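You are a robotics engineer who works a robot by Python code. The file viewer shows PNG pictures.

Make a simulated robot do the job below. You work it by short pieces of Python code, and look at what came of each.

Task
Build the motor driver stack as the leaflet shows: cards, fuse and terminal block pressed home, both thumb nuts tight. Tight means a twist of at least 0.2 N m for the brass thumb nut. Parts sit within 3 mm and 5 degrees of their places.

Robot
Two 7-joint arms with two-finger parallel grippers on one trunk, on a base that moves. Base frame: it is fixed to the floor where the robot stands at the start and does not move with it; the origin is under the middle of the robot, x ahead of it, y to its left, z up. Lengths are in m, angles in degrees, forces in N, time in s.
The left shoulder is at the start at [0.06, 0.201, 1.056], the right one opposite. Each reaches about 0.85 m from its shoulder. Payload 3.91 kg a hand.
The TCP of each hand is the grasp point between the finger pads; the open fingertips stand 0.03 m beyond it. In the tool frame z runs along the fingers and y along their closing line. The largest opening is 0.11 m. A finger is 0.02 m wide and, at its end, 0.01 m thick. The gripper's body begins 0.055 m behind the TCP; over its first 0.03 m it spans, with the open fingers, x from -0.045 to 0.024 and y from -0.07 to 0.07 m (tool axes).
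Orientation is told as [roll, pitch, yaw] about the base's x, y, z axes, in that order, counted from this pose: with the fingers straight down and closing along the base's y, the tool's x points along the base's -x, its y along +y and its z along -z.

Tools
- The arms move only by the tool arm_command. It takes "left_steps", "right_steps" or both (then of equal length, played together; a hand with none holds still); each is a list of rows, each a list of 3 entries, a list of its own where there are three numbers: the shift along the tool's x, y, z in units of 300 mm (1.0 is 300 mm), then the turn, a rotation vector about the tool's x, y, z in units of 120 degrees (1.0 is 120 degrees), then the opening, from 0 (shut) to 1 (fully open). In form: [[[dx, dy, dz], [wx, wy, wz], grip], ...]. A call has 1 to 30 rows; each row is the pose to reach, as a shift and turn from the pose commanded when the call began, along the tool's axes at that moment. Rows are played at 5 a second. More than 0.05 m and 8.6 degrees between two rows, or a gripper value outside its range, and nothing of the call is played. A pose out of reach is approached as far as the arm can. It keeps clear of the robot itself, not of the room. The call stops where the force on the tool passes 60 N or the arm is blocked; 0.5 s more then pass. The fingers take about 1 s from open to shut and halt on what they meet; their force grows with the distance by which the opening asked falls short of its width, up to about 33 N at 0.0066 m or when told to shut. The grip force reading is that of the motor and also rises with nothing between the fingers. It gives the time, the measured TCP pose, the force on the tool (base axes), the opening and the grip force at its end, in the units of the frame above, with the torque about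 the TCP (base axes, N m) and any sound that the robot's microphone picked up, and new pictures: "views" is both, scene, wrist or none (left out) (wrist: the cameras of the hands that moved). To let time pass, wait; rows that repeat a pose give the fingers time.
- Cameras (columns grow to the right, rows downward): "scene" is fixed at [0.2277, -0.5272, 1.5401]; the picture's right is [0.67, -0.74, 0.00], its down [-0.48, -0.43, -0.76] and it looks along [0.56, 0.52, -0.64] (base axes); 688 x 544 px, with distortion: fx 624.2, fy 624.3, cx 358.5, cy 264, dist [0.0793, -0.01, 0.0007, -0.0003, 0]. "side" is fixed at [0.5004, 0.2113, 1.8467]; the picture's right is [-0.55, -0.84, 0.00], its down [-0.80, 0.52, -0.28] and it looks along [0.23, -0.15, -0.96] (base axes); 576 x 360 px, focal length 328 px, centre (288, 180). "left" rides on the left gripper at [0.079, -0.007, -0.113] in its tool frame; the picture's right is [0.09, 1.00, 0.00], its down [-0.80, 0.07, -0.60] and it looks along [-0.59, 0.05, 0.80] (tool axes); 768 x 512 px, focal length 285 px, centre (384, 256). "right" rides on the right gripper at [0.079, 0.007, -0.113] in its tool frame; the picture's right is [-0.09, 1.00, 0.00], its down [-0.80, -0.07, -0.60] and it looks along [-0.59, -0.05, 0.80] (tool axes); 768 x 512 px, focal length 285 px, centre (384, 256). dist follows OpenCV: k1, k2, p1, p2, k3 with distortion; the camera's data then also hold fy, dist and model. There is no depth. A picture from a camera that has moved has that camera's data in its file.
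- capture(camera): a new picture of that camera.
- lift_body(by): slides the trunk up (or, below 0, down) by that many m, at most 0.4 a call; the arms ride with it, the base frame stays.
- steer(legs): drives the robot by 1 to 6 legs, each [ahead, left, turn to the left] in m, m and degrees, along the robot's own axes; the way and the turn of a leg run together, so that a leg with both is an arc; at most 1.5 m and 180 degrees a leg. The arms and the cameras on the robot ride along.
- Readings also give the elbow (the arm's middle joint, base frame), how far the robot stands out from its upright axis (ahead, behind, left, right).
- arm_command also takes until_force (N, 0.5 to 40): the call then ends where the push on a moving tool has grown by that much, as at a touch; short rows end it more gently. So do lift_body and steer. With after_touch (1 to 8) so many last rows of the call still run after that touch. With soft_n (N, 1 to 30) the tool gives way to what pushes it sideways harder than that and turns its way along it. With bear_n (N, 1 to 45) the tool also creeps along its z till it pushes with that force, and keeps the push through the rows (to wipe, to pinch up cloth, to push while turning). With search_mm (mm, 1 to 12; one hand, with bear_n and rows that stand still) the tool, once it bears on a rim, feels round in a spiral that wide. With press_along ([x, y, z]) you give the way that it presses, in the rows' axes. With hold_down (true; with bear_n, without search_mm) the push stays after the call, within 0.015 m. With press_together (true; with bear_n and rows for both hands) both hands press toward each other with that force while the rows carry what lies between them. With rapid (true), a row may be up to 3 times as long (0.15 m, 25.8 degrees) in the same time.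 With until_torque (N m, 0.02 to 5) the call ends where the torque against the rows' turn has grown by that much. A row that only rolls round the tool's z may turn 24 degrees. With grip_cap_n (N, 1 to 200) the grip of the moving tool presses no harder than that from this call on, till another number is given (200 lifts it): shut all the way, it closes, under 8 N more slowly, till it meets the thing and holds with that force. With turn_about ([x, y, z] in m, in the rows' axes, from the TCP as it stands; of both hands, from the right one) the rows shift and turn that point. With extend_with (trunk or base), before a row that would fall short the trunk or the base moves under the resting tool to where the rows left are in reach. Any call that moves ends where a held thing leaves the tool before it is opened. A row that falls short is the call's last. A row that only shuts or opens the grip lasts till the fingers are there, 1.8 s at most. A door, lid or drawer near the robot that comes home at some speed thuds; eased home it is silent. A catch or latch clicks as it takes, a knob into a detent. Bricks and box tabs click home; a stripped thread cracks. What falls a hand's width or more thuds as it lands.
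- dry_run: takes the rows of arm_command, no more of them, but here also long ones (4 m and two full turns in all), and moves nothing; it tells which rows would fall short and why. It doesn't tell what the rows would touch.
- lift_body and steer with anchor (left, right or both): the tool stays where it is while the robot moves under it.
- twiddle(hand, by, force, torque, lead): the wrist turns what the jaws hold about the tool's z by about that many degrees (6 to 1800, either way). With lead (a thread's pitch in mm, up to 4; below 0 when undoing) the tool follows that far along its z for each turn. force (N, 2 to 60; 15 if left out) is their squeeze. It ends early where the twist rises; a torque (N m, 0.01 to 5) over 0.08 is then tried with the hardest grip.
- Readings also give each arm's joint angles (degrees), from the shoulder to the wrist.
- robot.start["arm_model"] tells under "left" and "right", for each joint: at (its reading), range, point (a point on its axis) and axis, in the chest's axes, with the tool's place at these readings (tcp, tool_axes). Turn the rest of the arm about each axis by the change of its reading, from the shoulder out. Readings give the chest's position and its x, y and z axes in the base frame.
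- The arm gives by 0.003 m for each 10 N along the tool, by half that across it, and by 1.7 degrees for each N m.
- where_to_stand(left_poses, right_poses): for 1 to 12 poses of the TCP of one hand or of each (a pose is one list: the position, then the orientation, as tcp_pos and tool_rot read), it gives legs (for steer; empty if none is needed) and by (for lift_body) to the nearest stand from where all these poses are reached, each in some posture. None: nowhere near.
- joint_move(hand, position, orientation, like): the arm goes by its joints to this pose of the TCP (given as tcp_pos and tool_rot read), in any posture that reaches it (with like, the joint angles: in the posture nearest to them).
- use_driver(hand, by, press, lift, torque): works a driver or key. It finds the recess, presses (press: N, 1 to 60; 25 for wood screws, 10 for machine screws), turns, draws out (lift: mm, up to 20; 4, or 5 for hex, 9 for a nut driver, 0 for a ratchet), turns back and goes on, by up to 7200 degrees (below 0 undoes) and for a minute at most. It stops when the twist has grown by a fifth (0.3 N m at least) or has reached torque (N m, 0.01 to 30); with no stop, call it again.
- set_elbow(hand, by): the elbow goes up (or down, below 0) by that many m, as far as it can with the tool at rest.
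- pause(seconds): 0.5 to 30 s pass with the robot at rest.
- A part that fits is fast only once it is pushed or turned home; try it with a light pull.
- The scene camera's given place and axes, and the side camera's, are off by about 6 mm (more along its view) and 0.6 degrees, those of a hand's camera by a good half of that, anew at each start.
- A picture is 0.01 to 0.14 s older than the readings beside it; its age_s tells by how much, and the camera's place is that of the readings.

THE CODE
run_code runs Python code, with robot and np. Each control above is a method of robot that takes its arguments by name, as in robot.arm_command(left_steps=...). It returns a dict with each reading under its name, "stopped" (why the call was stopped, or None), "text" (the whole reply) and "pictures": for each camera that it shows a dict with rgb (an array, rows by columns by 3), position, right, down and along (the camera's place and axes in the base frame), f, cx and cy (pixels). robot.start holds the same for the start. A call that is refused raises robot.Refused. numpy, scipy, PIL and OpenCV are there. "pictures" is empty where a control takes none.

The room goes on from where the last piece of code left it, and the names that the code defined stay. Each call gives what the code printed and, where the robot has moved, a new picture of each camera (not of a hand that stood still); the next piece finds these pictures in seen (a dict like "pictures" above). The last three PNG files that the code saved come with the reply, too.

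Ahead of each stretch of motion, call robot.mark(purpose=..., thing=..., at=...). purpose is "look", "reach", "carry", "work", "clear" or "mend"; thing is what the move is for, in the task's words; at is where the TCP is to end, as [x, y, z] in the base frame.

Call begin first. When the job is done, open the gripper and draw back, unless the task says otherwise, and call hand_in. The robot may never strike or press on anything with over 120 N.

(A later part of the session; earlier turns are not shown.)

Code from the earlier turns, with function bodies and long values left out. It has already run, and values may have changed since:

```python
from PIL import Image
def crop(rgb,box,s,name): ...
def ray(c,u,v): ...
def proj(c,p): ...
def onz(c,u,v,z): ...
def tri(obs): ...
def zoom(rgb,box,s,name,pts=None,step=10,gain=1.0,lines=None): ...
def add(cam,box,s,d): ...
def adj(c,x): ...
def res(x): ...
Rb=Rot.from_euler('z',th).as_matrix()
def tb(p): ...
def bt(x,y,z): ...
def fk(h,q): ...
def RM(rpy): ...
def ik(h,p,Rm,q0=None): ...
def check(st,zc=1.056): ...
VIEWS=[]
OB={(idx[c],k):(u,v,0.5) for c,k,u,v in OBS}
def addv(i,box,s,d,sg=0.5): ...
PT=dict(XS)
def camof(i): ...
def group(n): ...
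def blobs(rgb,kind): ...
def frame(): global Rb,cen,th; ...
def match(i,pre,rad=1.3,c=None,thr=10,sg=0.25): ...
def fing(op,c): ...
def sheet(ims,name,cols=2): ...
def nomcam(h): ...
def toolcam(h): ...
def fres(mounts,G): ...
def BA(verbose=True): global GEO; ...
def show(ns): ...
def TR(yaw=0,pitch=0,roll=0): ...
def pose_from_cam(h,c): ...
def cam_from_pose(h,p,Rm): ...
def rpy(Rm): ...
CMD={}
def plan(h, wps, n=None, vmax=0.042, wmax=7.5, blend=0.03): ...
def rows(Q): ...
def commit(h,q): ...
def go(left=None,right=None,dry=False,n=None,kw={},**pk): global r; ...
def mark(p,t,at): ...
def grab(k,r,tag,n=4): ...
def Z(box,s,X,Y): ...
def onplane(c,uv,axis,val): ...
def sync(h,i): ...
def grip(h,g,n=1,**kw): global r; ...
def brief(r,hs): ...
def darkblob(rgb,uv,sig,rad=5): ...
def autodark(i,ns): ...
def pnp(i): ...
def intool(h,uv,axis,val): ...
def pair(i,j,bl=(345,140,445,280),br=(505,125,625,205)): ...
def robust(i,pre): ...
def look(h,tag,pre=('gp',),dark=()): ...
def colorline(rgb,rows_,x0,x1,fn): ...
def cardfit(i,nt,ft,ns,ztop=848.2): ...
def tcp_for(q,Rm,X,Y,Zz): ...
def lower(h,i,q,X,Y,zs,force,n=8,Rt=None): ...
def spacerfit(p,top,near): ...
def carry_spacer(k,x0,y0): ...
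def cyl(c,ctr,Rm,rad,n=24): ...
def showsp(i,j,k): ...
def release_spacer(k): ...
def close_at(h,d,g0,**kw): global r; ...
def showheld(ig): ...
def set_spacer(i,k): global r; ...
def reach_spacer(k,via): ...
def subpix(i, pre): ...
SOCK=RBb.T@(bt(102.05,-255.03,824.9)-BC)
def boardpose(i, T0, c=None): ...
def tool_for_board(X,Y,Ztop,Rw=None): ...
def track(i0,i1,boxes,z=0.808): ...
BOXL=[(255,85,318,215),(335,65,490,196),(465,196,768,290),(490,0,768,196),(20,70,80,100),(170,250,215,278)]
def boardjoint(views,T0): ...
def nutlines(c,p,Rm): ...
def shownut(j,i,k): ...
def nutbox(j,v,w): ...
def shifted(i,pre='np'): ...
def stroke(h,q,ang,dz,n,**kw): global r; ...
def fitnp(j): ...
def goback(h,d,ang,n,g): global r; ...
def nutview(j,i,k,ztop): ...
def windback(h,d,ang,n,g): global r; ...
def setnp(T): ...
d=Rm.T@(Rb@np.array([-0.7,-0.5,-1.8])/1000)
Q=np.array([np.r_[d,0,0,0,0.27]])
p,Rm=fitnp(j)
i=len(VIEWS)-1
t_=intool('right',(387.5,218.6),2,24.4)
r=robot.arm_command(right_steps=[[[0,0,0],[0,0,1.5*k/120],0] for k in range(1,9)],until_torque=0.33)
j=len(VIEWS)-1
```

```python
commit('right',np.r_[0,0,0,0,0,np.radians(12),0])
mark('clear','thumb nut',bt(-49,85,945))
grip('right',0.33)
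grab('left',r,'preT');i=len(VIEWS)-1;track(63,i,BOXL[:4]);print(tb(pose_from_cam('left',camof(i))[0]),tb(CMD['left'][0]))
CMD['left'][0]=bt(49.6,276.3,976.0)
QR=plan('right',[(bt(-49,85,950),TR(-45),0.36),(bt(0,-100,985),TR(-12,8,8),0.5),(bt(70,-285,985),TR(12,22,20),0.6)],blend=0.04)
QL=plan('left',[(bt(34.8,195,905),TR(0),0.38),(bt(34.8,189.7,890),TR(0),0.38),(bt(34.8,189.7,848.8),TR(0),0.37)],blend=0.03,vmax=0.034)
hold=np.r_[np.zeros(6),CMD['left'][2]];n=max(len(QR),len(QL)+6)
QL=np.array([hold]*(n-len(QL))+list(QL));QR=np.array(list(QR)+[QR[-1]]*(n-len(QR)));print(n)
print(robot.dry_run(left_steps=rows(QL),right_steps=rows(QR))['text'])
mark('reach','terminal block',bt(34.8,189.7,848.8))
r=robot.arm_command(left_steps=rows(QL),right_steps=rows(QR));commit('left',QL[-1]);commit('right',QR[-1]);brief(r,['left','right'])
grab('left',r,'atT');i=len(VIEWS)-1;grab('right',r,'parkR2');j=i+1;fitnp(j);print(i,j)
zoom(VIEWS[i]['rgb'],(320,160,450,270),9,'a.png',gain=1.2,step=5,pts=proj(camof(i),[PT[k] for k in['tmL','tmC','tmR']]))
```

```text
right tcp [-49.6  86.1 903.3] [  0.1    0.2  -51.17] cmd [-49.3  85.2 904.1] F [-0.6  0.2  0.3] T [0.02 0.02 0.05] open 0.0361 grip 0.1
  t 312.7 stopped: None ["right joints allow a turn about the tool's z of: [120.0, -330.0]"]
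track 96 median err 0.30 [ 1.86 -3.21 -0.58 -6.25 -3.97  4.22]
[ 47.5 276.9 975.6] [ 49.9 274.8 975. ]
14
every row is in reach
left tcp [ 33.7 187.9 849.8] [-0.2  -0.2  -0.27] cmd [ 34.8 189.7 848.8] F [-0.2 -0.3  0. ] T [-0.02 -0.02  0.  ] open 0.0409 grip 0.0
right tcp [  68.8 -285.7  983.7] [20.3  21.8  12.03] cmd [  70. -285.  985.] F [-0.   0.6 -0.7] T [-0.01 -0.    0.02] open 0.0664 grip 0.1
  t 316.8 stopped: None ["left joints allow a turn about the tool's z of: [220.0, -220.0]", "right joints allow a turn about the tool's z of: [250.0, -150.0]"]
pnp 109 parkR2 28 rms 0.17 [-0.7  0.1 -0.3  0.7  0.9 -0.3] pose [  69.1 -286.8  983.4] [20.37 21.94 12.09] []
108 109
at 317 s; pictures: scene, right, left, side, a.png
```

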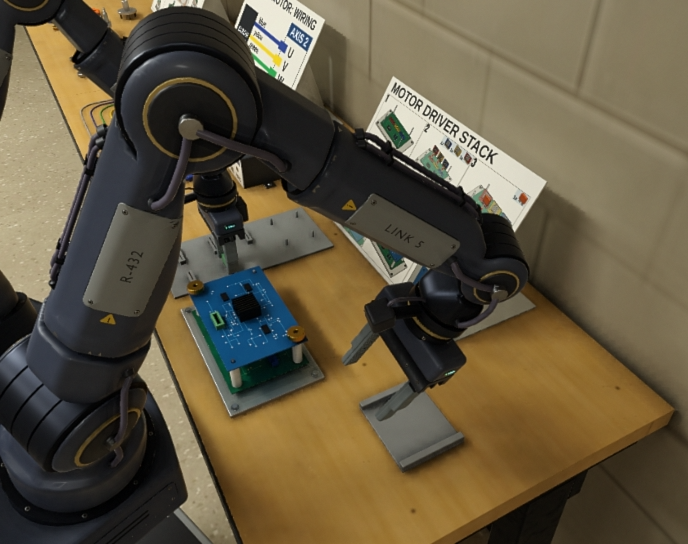

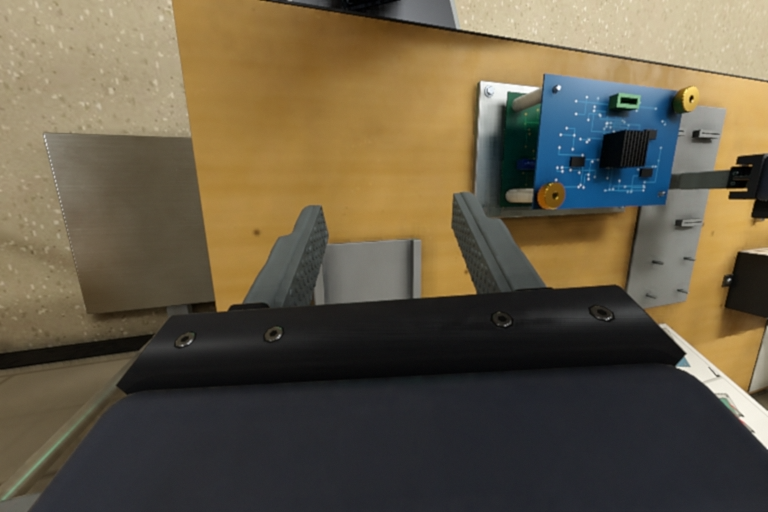

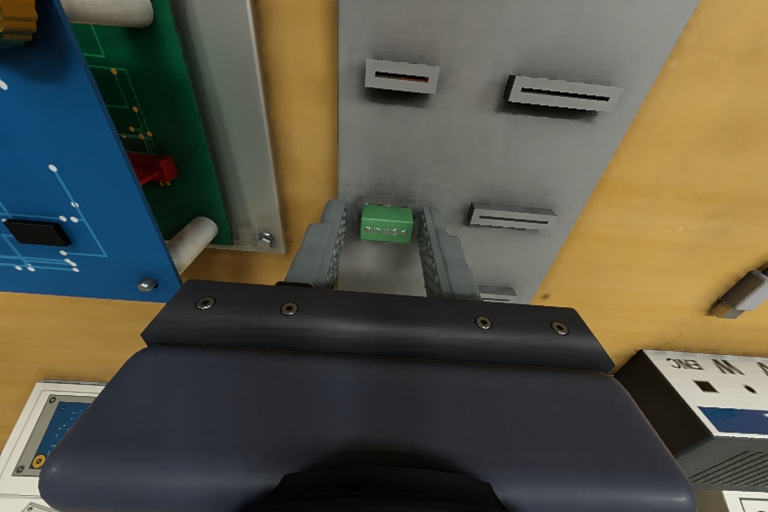

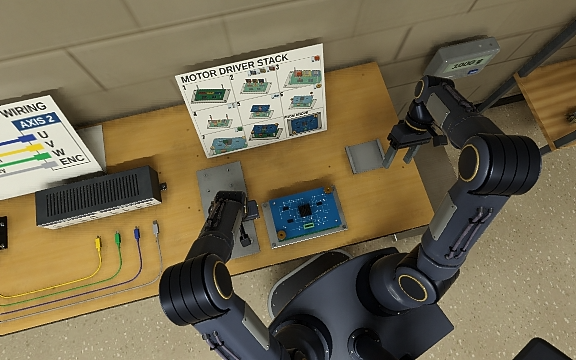

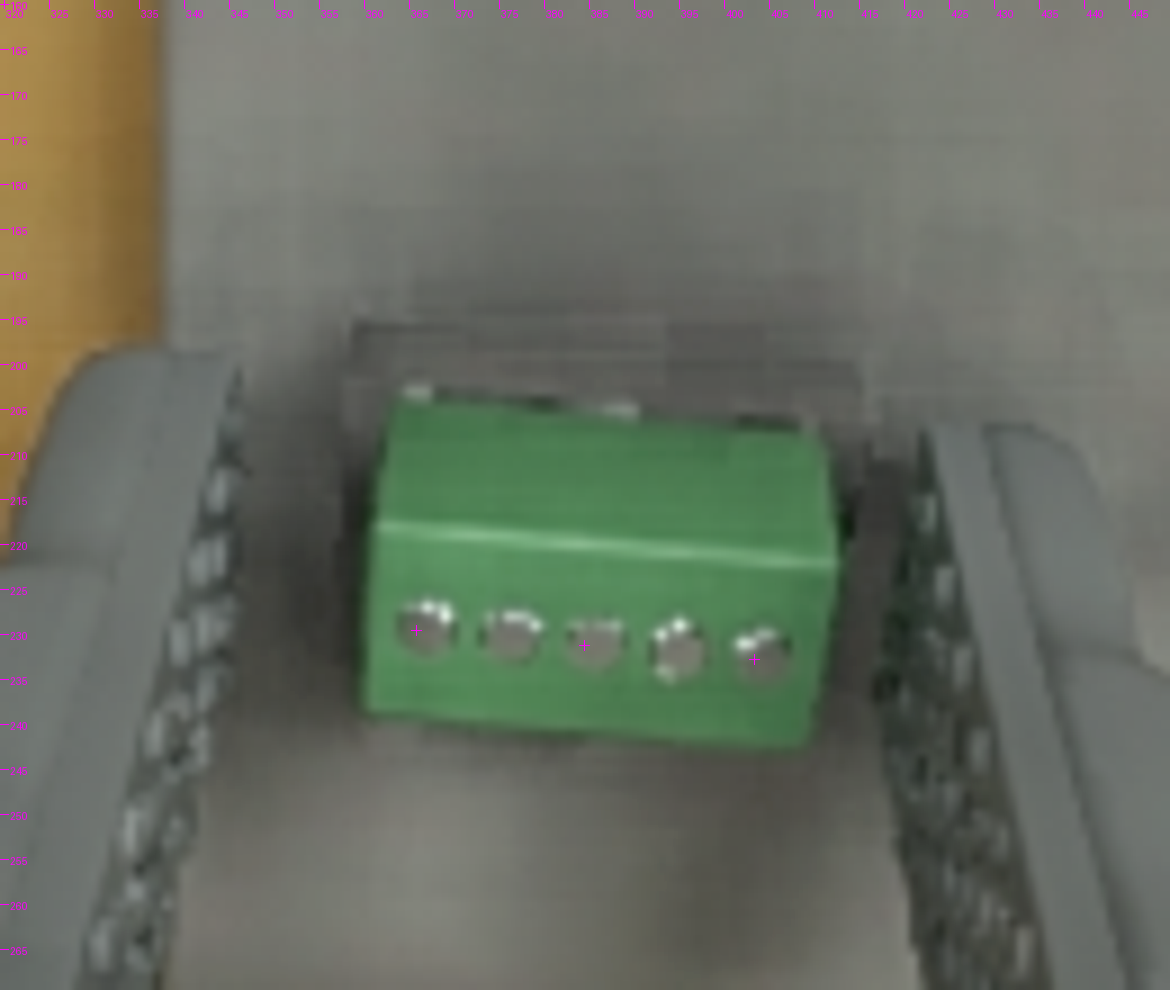

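```python
for i in range(102,110): print(i,VIEWS[i]['cam'],VIEWS[i]['tag'])
zoom(VIEWS[108]['rgb'],(320,160,430,260),9,'a.png',gain=1.3)
Image.fromarray(VIEWS[108]['rgb']).resize((1536,1024),Image.BICUBIC).save('b.png')
print([ (k,tb(PT[k])) for k in PT if k.startswith('tm')])
print([k for (i,k) in OB if i==108])
```

```text
102 scene run2
103 right tw3
104 left tw3
105 scene tw3
106 right chk
107 left preT
108 left atT
109 right parkR2
[('tmR', array([ 34.8, 179.9, 832.2])), ('tmC', array([ 34.8, 190. , 832.2])), ('tmL', array([ 34.8, 200.2, 832.2]))]
[]
at 317 s; pictures: a.png, b.png
```

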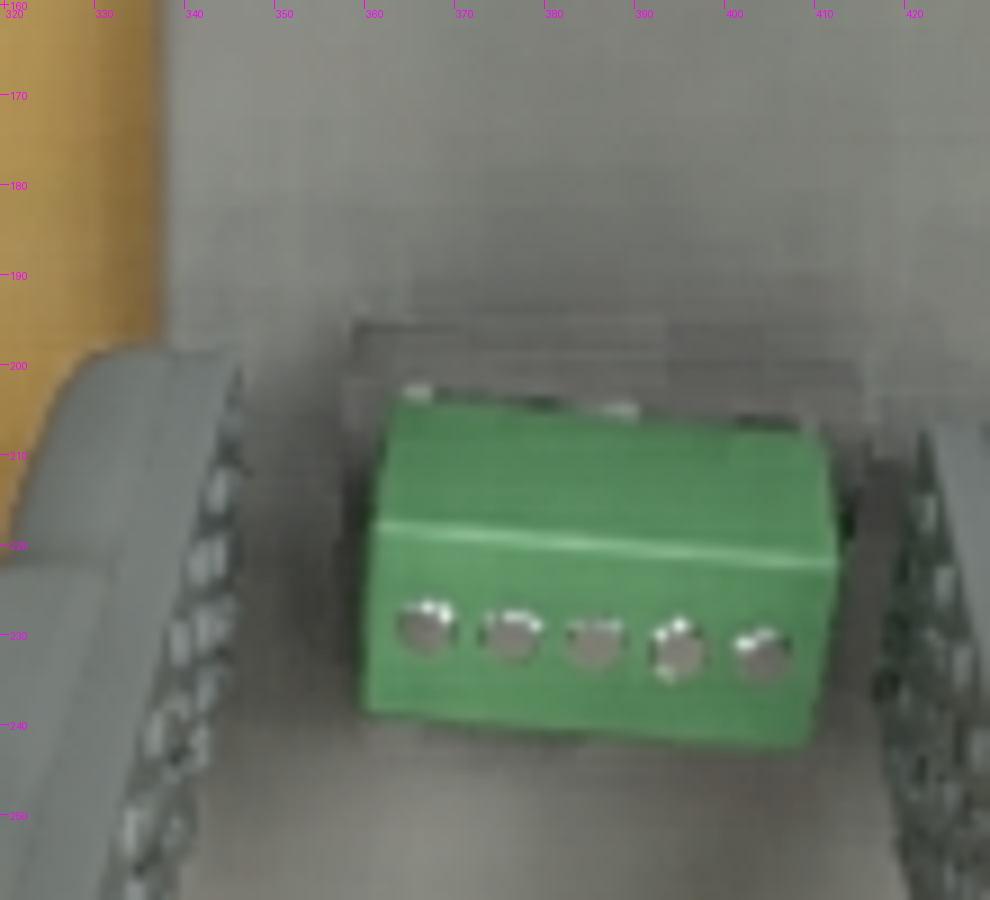

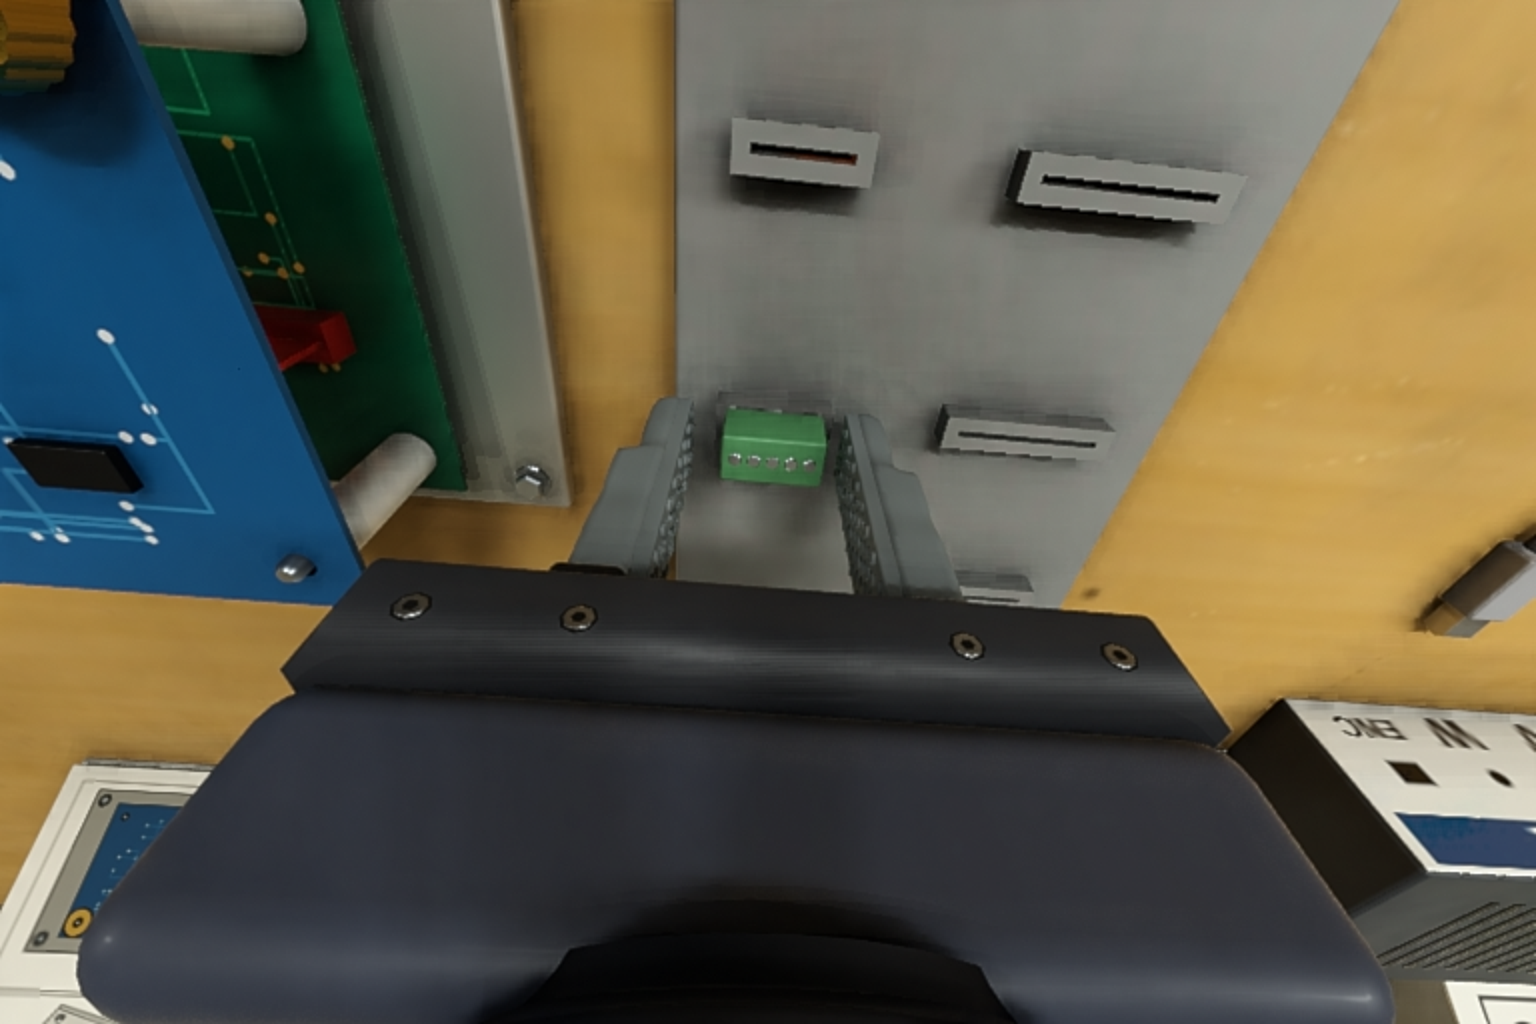

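```python
box=(320,160);s=9
addv(108,box,s,dict(tmR=(428,629),tmC=(596,644),tmL=(763,657)),0.3)
p,Rm=fitnp(108)
for k in('tmR','tmC','tmL'): print(k,np.round(Rm.T@(PT[k]-p)*1000,1))
for zz in (16,17,18):
    print(zz,[intool('left',Z(box,s,*a),2,zz).tolist() for a in[(428,629),(596,644),(763,657)]])
    print('   ',[intool('left',Z(box,s,*a),2,zz+.7).tolist() for a in[(376,524),(838,562),(808,747),(363,710)]])
```

```text
pnp 108 atT 5 rms 0.15 [-0.4 -0.1 -0.9 -1.6 -1.3  1.8] pose [ 33.  188.3 850. ] [-0.05 -0.28 -0.34] []
tmR [-1.8 -8.4 17.8]
tmC [-1.8  1.7 17.8]
tmL [-1.7 12.  17.7]
16 [[-0.6, -8.4, 16.0], [-0.7, 1.7, 16.0], [-0.6, 11.7, 16.0]]
    [[5.7, -11.8, 16.7], [5.9, 15.3, 16.7], [-7.1, 15.4, 16.7], [-7.2, -12.0, 16.7]]
17 [[-1.2, -8.4, 17.0], [-1.3, 1.7, 17.0], [-1.2, 11.8, 17.0]]
    [[5.1, -11.9, 17.7], [5.3, 15.4, 17.7], [-7.8, 15.6, 17.7], [-7.9, -12.0, 17.7]]
18 [[-1.9, -8.4, 18.0], [-1.9, 1.8, 18.0], [-1.8, 12.0, 18.0]]
    [[4.6, -11.9, 18.7], [4.8, 15.6, 18.7], [-8.4, 15.8, 18.7], [-8.5, -12.1, 18.7]]
at 317 s; pictures: none, as the robot has not moved
```

```python
mark('reach','terminal block',bt(34.8,190,850))
close_at('left',[-1.5,1.7,0],0.35)
v=grab('left',r,'gripT');print(len(VIEWS)-1)
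zoom(v['rgb'],(320,160,430,260),9,'a.png',gain=1.3)
```

```text
left tcp [ 34.3 191.6 848.6] [-0.1  -0.1  -0.27] cmd [ 36.3 191.4 848.8] F [0.4 0.4 0.4] T [-0.    0.03 -0.04] open 0.0267 grip 32.7
  t 317.7 stopped: None ["left joints allow a turn about the tool's z of: [220.0, -220.0]"]
110
at 318 s; pictures: scene, left, side, a.png
```

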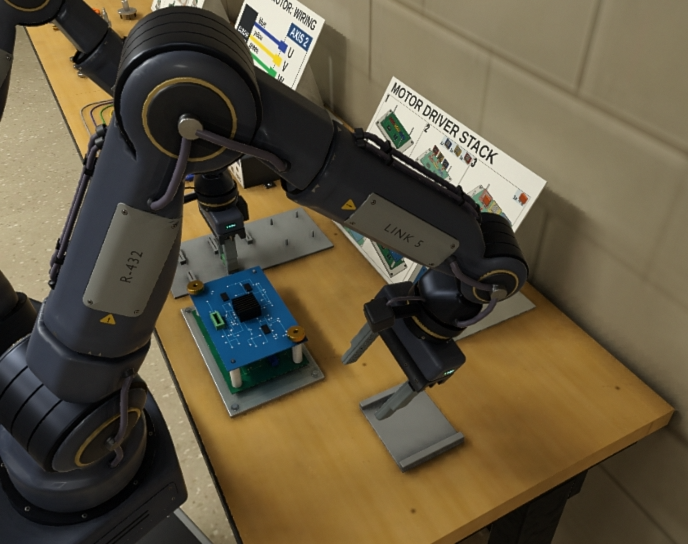

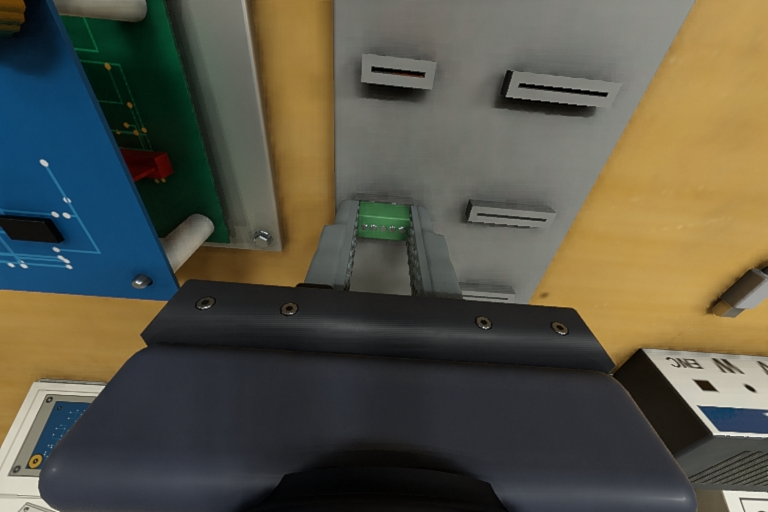

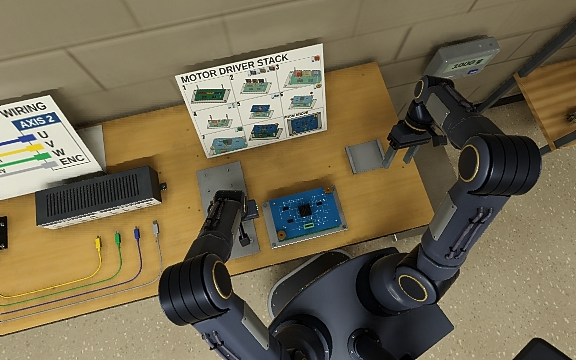

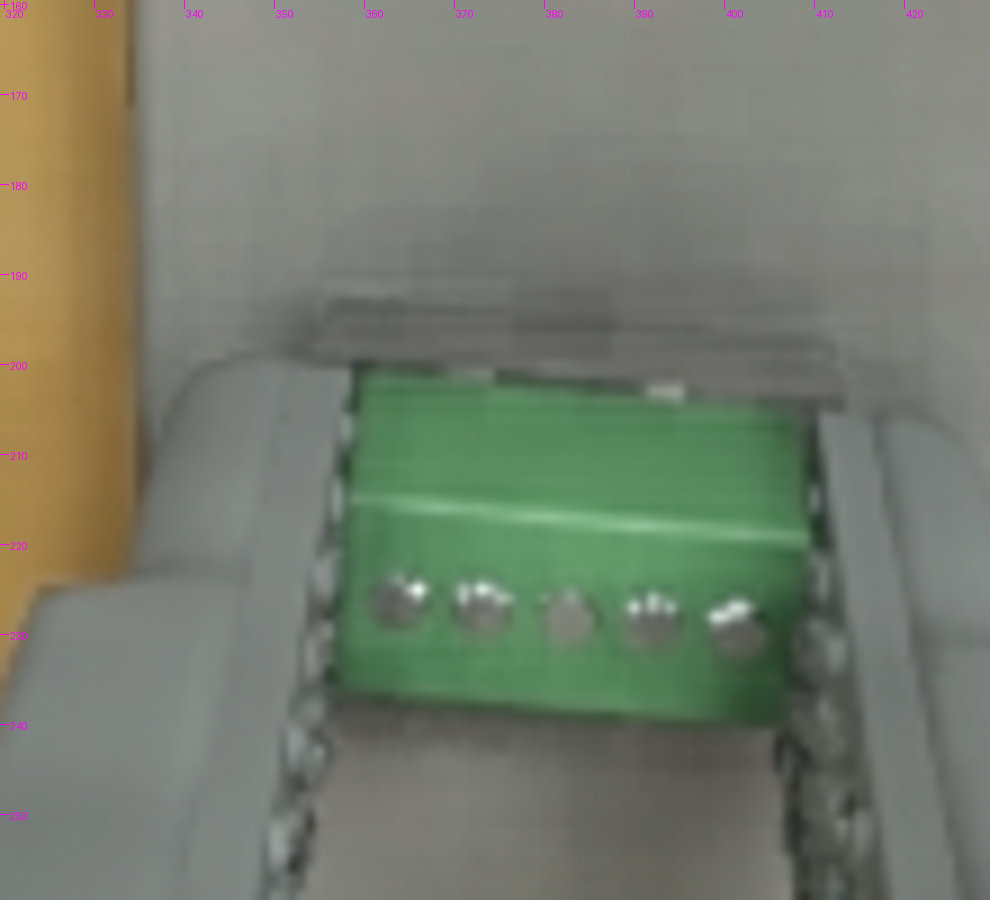

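```python
R0=TR(0,0,0)
p0=tb(CMD['left'][0])
W=[(bt(p0[0],p0[1],905),CMD['left'][1],0),(bt(15,140,942),R0,0),(bt(-42.3,8,942),R0,0),(bt(-42.3,0,929),R0,0)]
go(left=W,dry=True,blend=0.012)
mark('carry','terminal block',bt(-42.6,0,911))
go(left=W,blend=0.012)
v=grab('left',r,'hovT');iL=len(VIEWS)-1
v2=grab('right',r,'hovT');iR=len(VIEWS)-1
print(iL,iR)
zoom(v['rgb'],(320,150,450,260),8,'a.png',gain=1.3)
Image.fromarray(v2['rgb']).resize((1536,1024),Image.BICUBIC).save('b.png')
```

```text
9 every row is in reach
left tcp [-43.7   0.  929.5] [-0.1  -0.1  -0.27] cmd [-42.3   0.  929. ] F [ 0.5 -0.5  0.1] T [-0.02 -0.01  0.02] open 0.0267 grip 32.9
  t 319.9 stopped: None ["left joints allow a turn about the tool's z of: [250.0, -180.0]"]
111 112
at 320 s; pictures: scene, left, side, a.png, b.png
```

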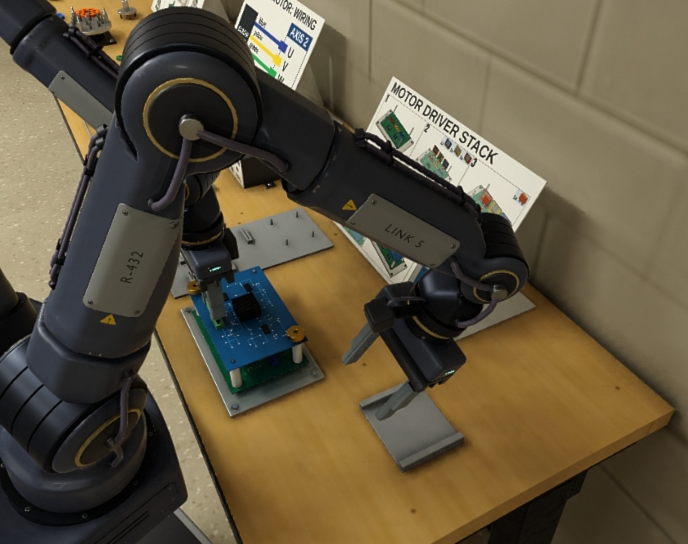

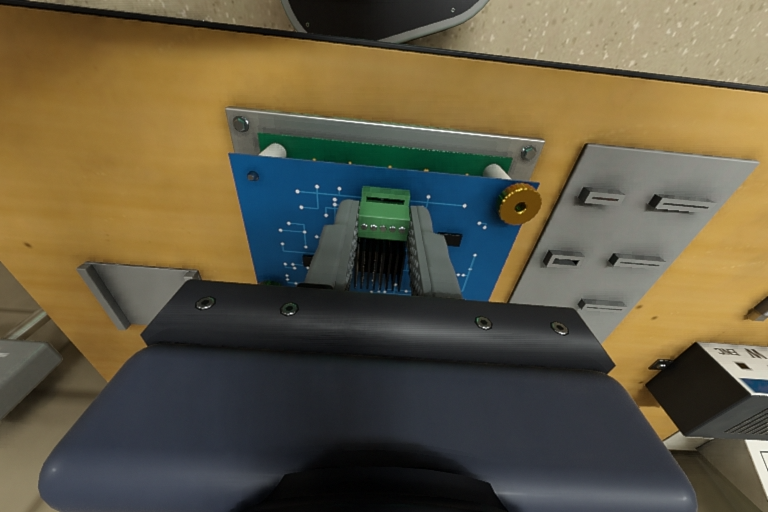

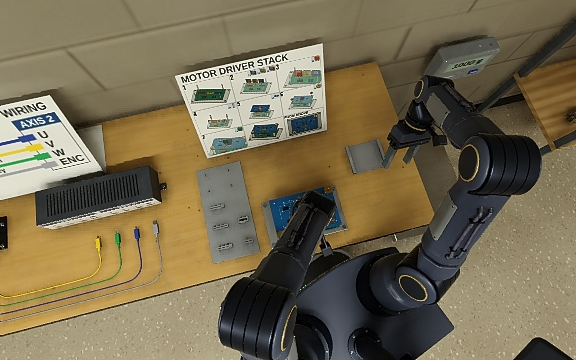

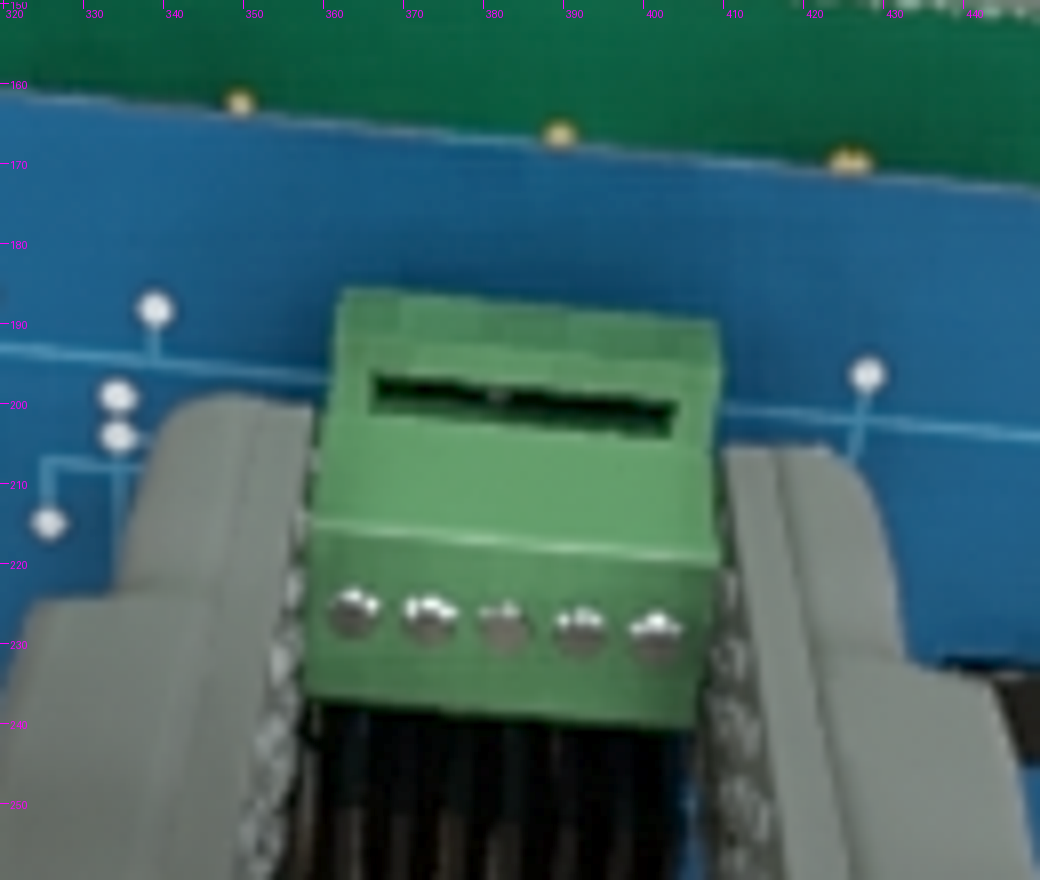

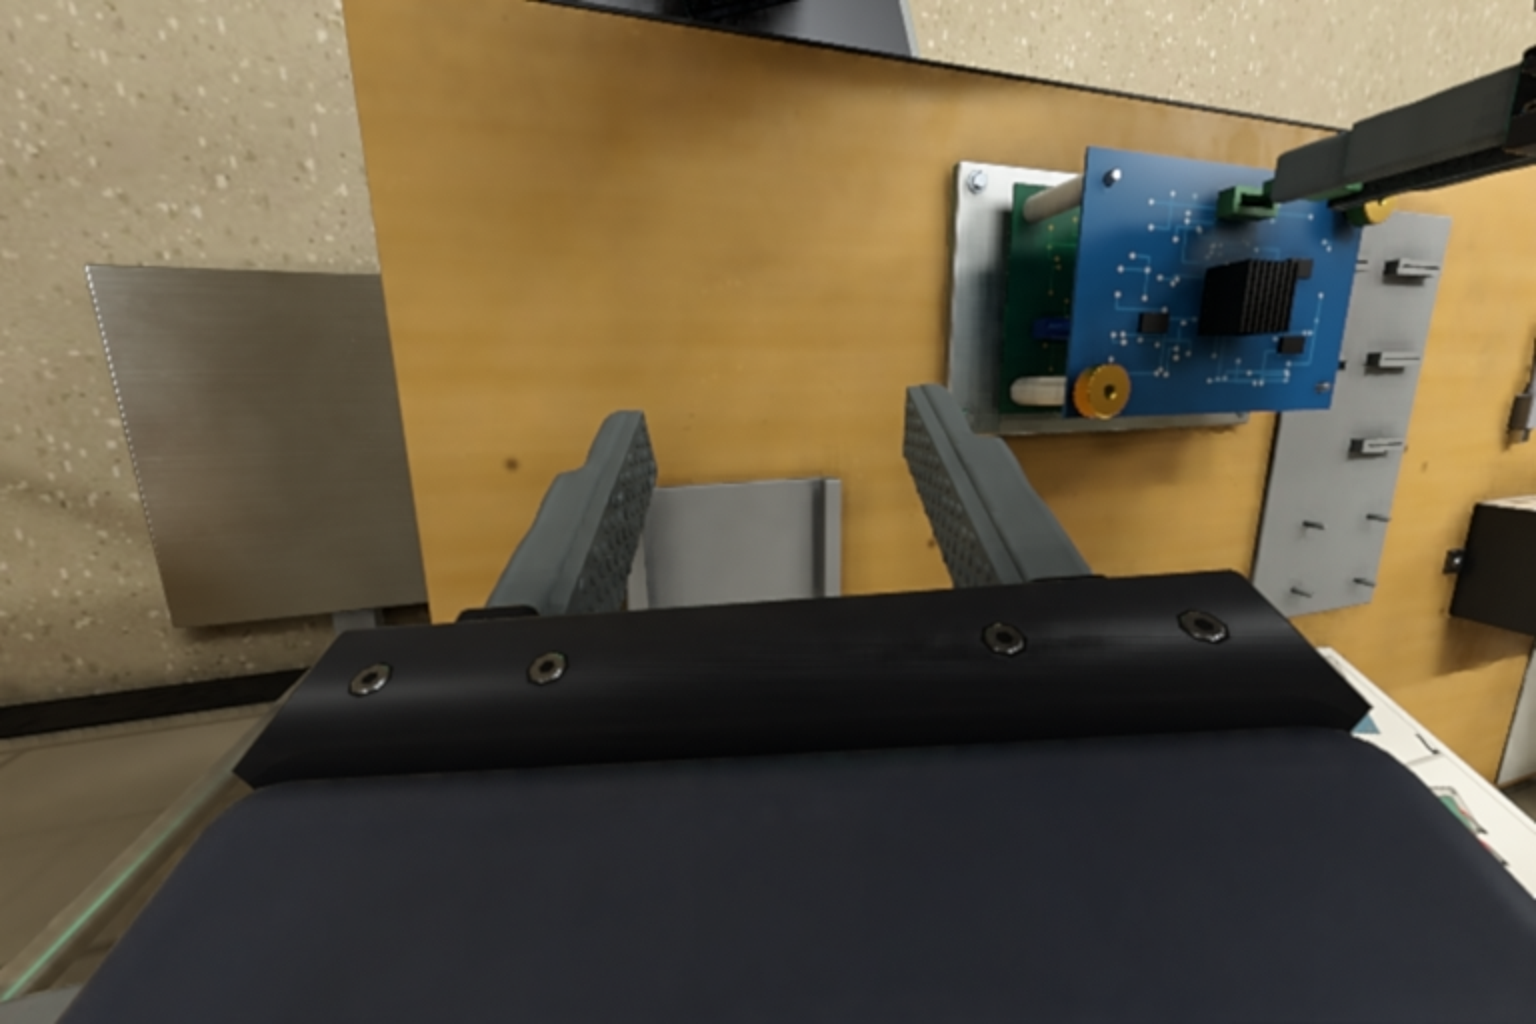

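```python
p,Rm=fitnp(111);p2,R2=fitnp(112)
box=(320,150);s=8
for zz in (17,17.8,18.6):
    print(zz,[intool('left',Z(box,s,*a),2,zz).tolist() for a in[(354,614),(503,627),(655,639)]])
print('front top edge',[intool('left',Z(box,s,*a),2,18.5).tolist() for a in[(312,521),(718,556)]])
print('back top edge',[intool('left',Z(box,s,*a),2,18.5).tolist() for a in[(305,696),(694,727)]])
print('front bottom edge',[intool('left',Z(box,s,*a),0,6.5).tolist() for a in[(372,411),(672,438)]])
c=camof(111)
print('sock inner front',[onplane(c,Z(box,s,*a),2,878).tolist() for a in[(374,373),(678,401)]])
print('sock outer front top',[onplane(c,Z(box,s,*a),2,878).tolist() for a in[(334,335),(722,368)]])
print('sock outer front bottom',[onplane(c,Z(box,s,*a),2,869.3).tolist() for a in[(341,287),(718,321)]])
print('SOCK',SOCK)
zoom(VIEWS[112]['rgb'],(595,70,700,130),12,'a.png',gain=1.8)
sc=robot.capture(camera='scene')['pictures']['scene']
zoom(sc['rgb'],(190,285,250,345),14,'b.png',gain=1.6)
```

```text
pnp 111 hovT 24 rms 0.12 [-0.5  0.2 -0.8  0.4 -0.3 -0.2] pose [-43.9  -0.8 930. ] [-0.21 -0.06 18.91] []
pnp 112 hovT 27 rms 0.21 [ 0.1  0.3 -0.3  0.5  0.9 -1.1] pose [  69.5 -286.2  983.5] [26.14 14.35 30.52] []
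17 [[0.5, -10.3, 17.0], [0.5, -0.3, 17.0], [0.6, 10.0, 17.0]]
17.8 [[0.0, -10.3, 17.8], [0.0, -0.2, 17.8], [0.1, 10.1, 17.8]]
18.6 [[-0.4, -10.3, 18.6], [-0.4, -0.2, 18.6], [-0.3, 10.2, 18.6]]
front top edge [[6.4, -13.4, 18.5], [6.5, 13.5, 18.5]]
back top edge [[-7.3, -13.3, 18.5], [-7.1, 13.8, 18.5]]
front bottom edge [[6.5, -10.5, 35.5], [6.5, 11.3, 35.6]]
sock inner front [[-45.6, -11.9, 878.0], [-45.6, 12.2, 878.0]]
sock outer front top [[-48.5, -15.2, 878.0], [-48.7, 15.3, 878.0]]
sock outer front bottom [[-48.8, -15.3, 869.3], [-48.9, 15.5, 869.3]]
SOCK [-0.0427  0.0001  0.0087]
at 320 s; pictures: a.png, b.png
```

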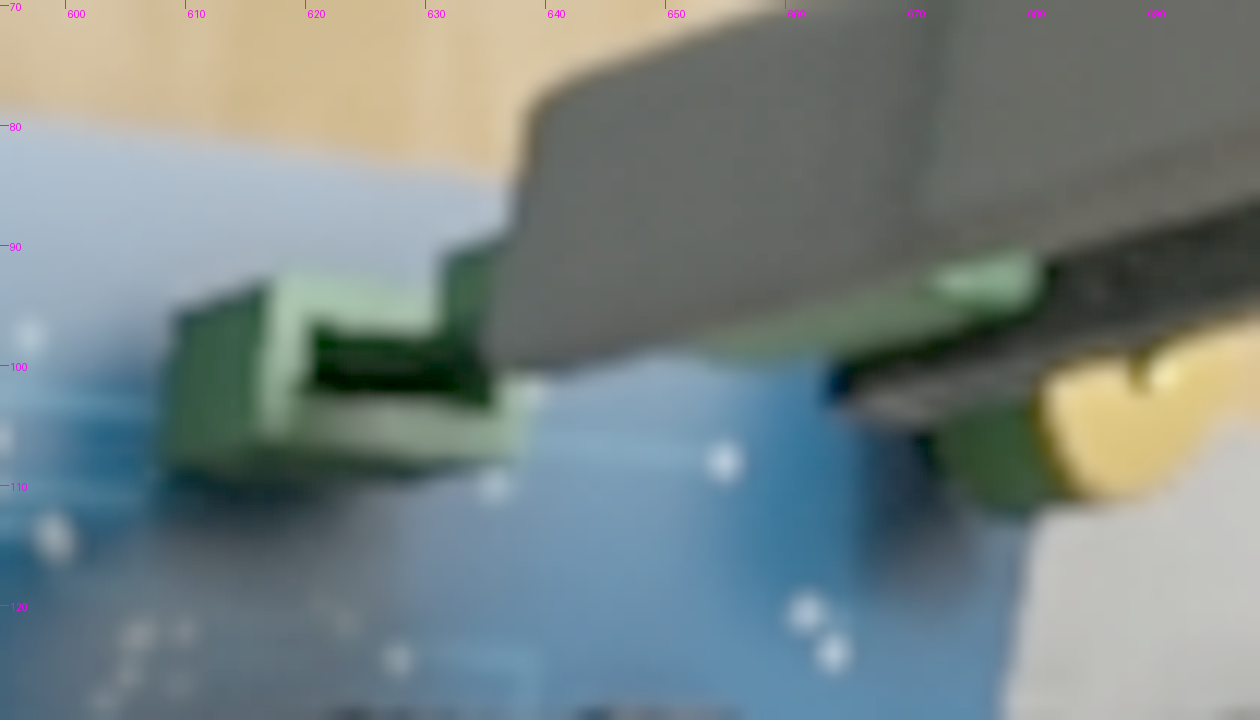

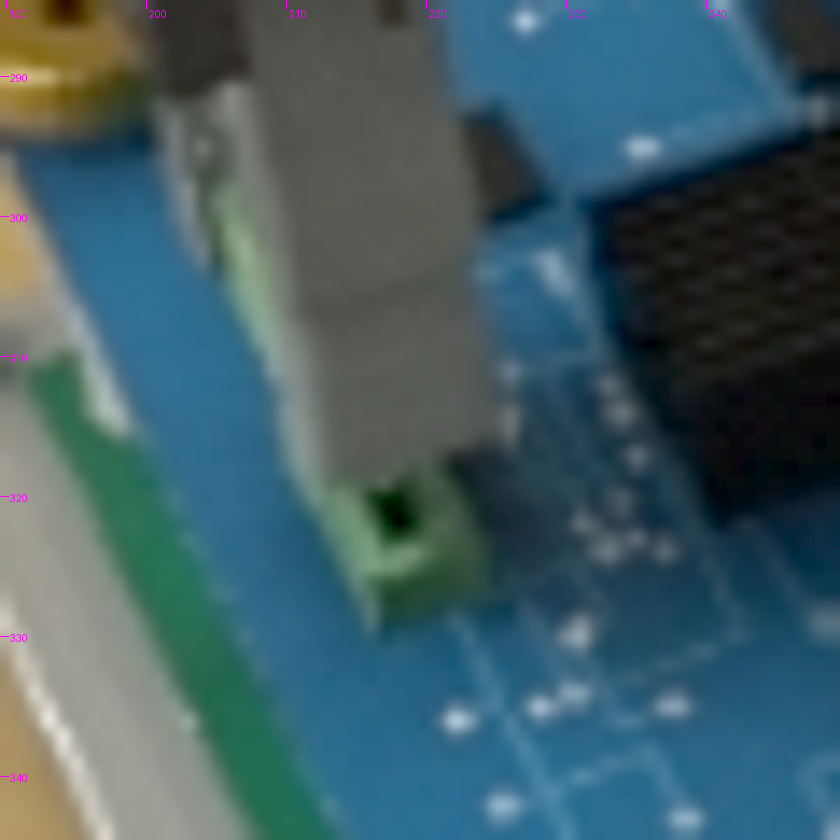

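```python
R0=np.diag([-1.,1,-1])
print(rpy(CMD['left'][1]),rpy(CMD['right'][1]))
p,Rm=fitnp(111);p2,R2=fitnp(112)
# block model in tool frame
def tw(q): return p+Rm@np.array(q)/1000
for nm,q in dict(top=(-0.2,0,18.5),bot=(-0.2,0,35.5),tongue=(-0.2,0,43.5)).items(): print(nm,tb(tw(q)))
c2=camof(112);bx=(595,70);s=12
def boxl(x0,x1,y0,y1,z0,z1,f):
    L=[]
    for z in(z0,z1): L.append([f((x,y,z)) for x,y in[(x0,y0),(x1,y0),(x1,y1),(x0,y1),(x0,y0)]])
    for x,y in[(x0,y0),(x1,y0),(x1,y1),(x0,y1)]: L.append([f((x,y,z0)),f((x,y,z1))])
    return L
L=boxl(-6.9,6.5,-13.5,13.5,18.5,35.5,tw)+boxl(-2.9,2.6,-11.7,11.7,35.5,43.5,tw)+boxl(-45.65,-39.55,-11.9,12.15,878,878,lambda q:bt(*q))
Lp=[[tuple(a) for a in proj(c2,np.array(l))] for l in L]
zoom(VIEWS[112]['rgb'],(600,75,690,120),16,'a.png',gain=1.8,lines=Lp)
zoom(VIEWS[112]['rgb'],(600,75,690,120),16,'b.png',gain=1.8)
print('tongue corner on Y=-12.5',[onplane(c2,Z(bx,s,*a),1,-12.5).tolist() for a in[(440,262),(442,328)]])
print('finger corners on Y=-24',[onplane(c2,Z(bx,s,*a),1,-24).tolist() for a in[(535,100),(487,365)]])
```

```text
[-0.  0.  0.] [20. 22. 12.]
pnp 111 hovT 24 rms 0.12 [-0.5  0.2 -0.8  0.4 -0.3 -0.2] pose [-43.9  -0.8 930. ] [-0.18 -0.13 -0.12] []
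pnp 112 hovT 27 rms 0.21 [ 0.1  0.3 -0.3  0.5  0.9 -1.1] pose [  69.5 -286.2  983.5] [20.36 21.93 12.13] []
top [-43.6  -0.8 911.5]
bot [-43.6  -0.9 894.5]
tongue [-43.6  -0.9 886.5]
tongue corner on Y=-12.5 [[-46.3, -12.5, 888.5], [-41.3, -12.5, 889.3]]
finger corners on Y=-24 [[-52.3, -24.0, 901.4], [-34.4, -24.0, 900.9]]
at 320 s; pictures: a.png, b.png
```

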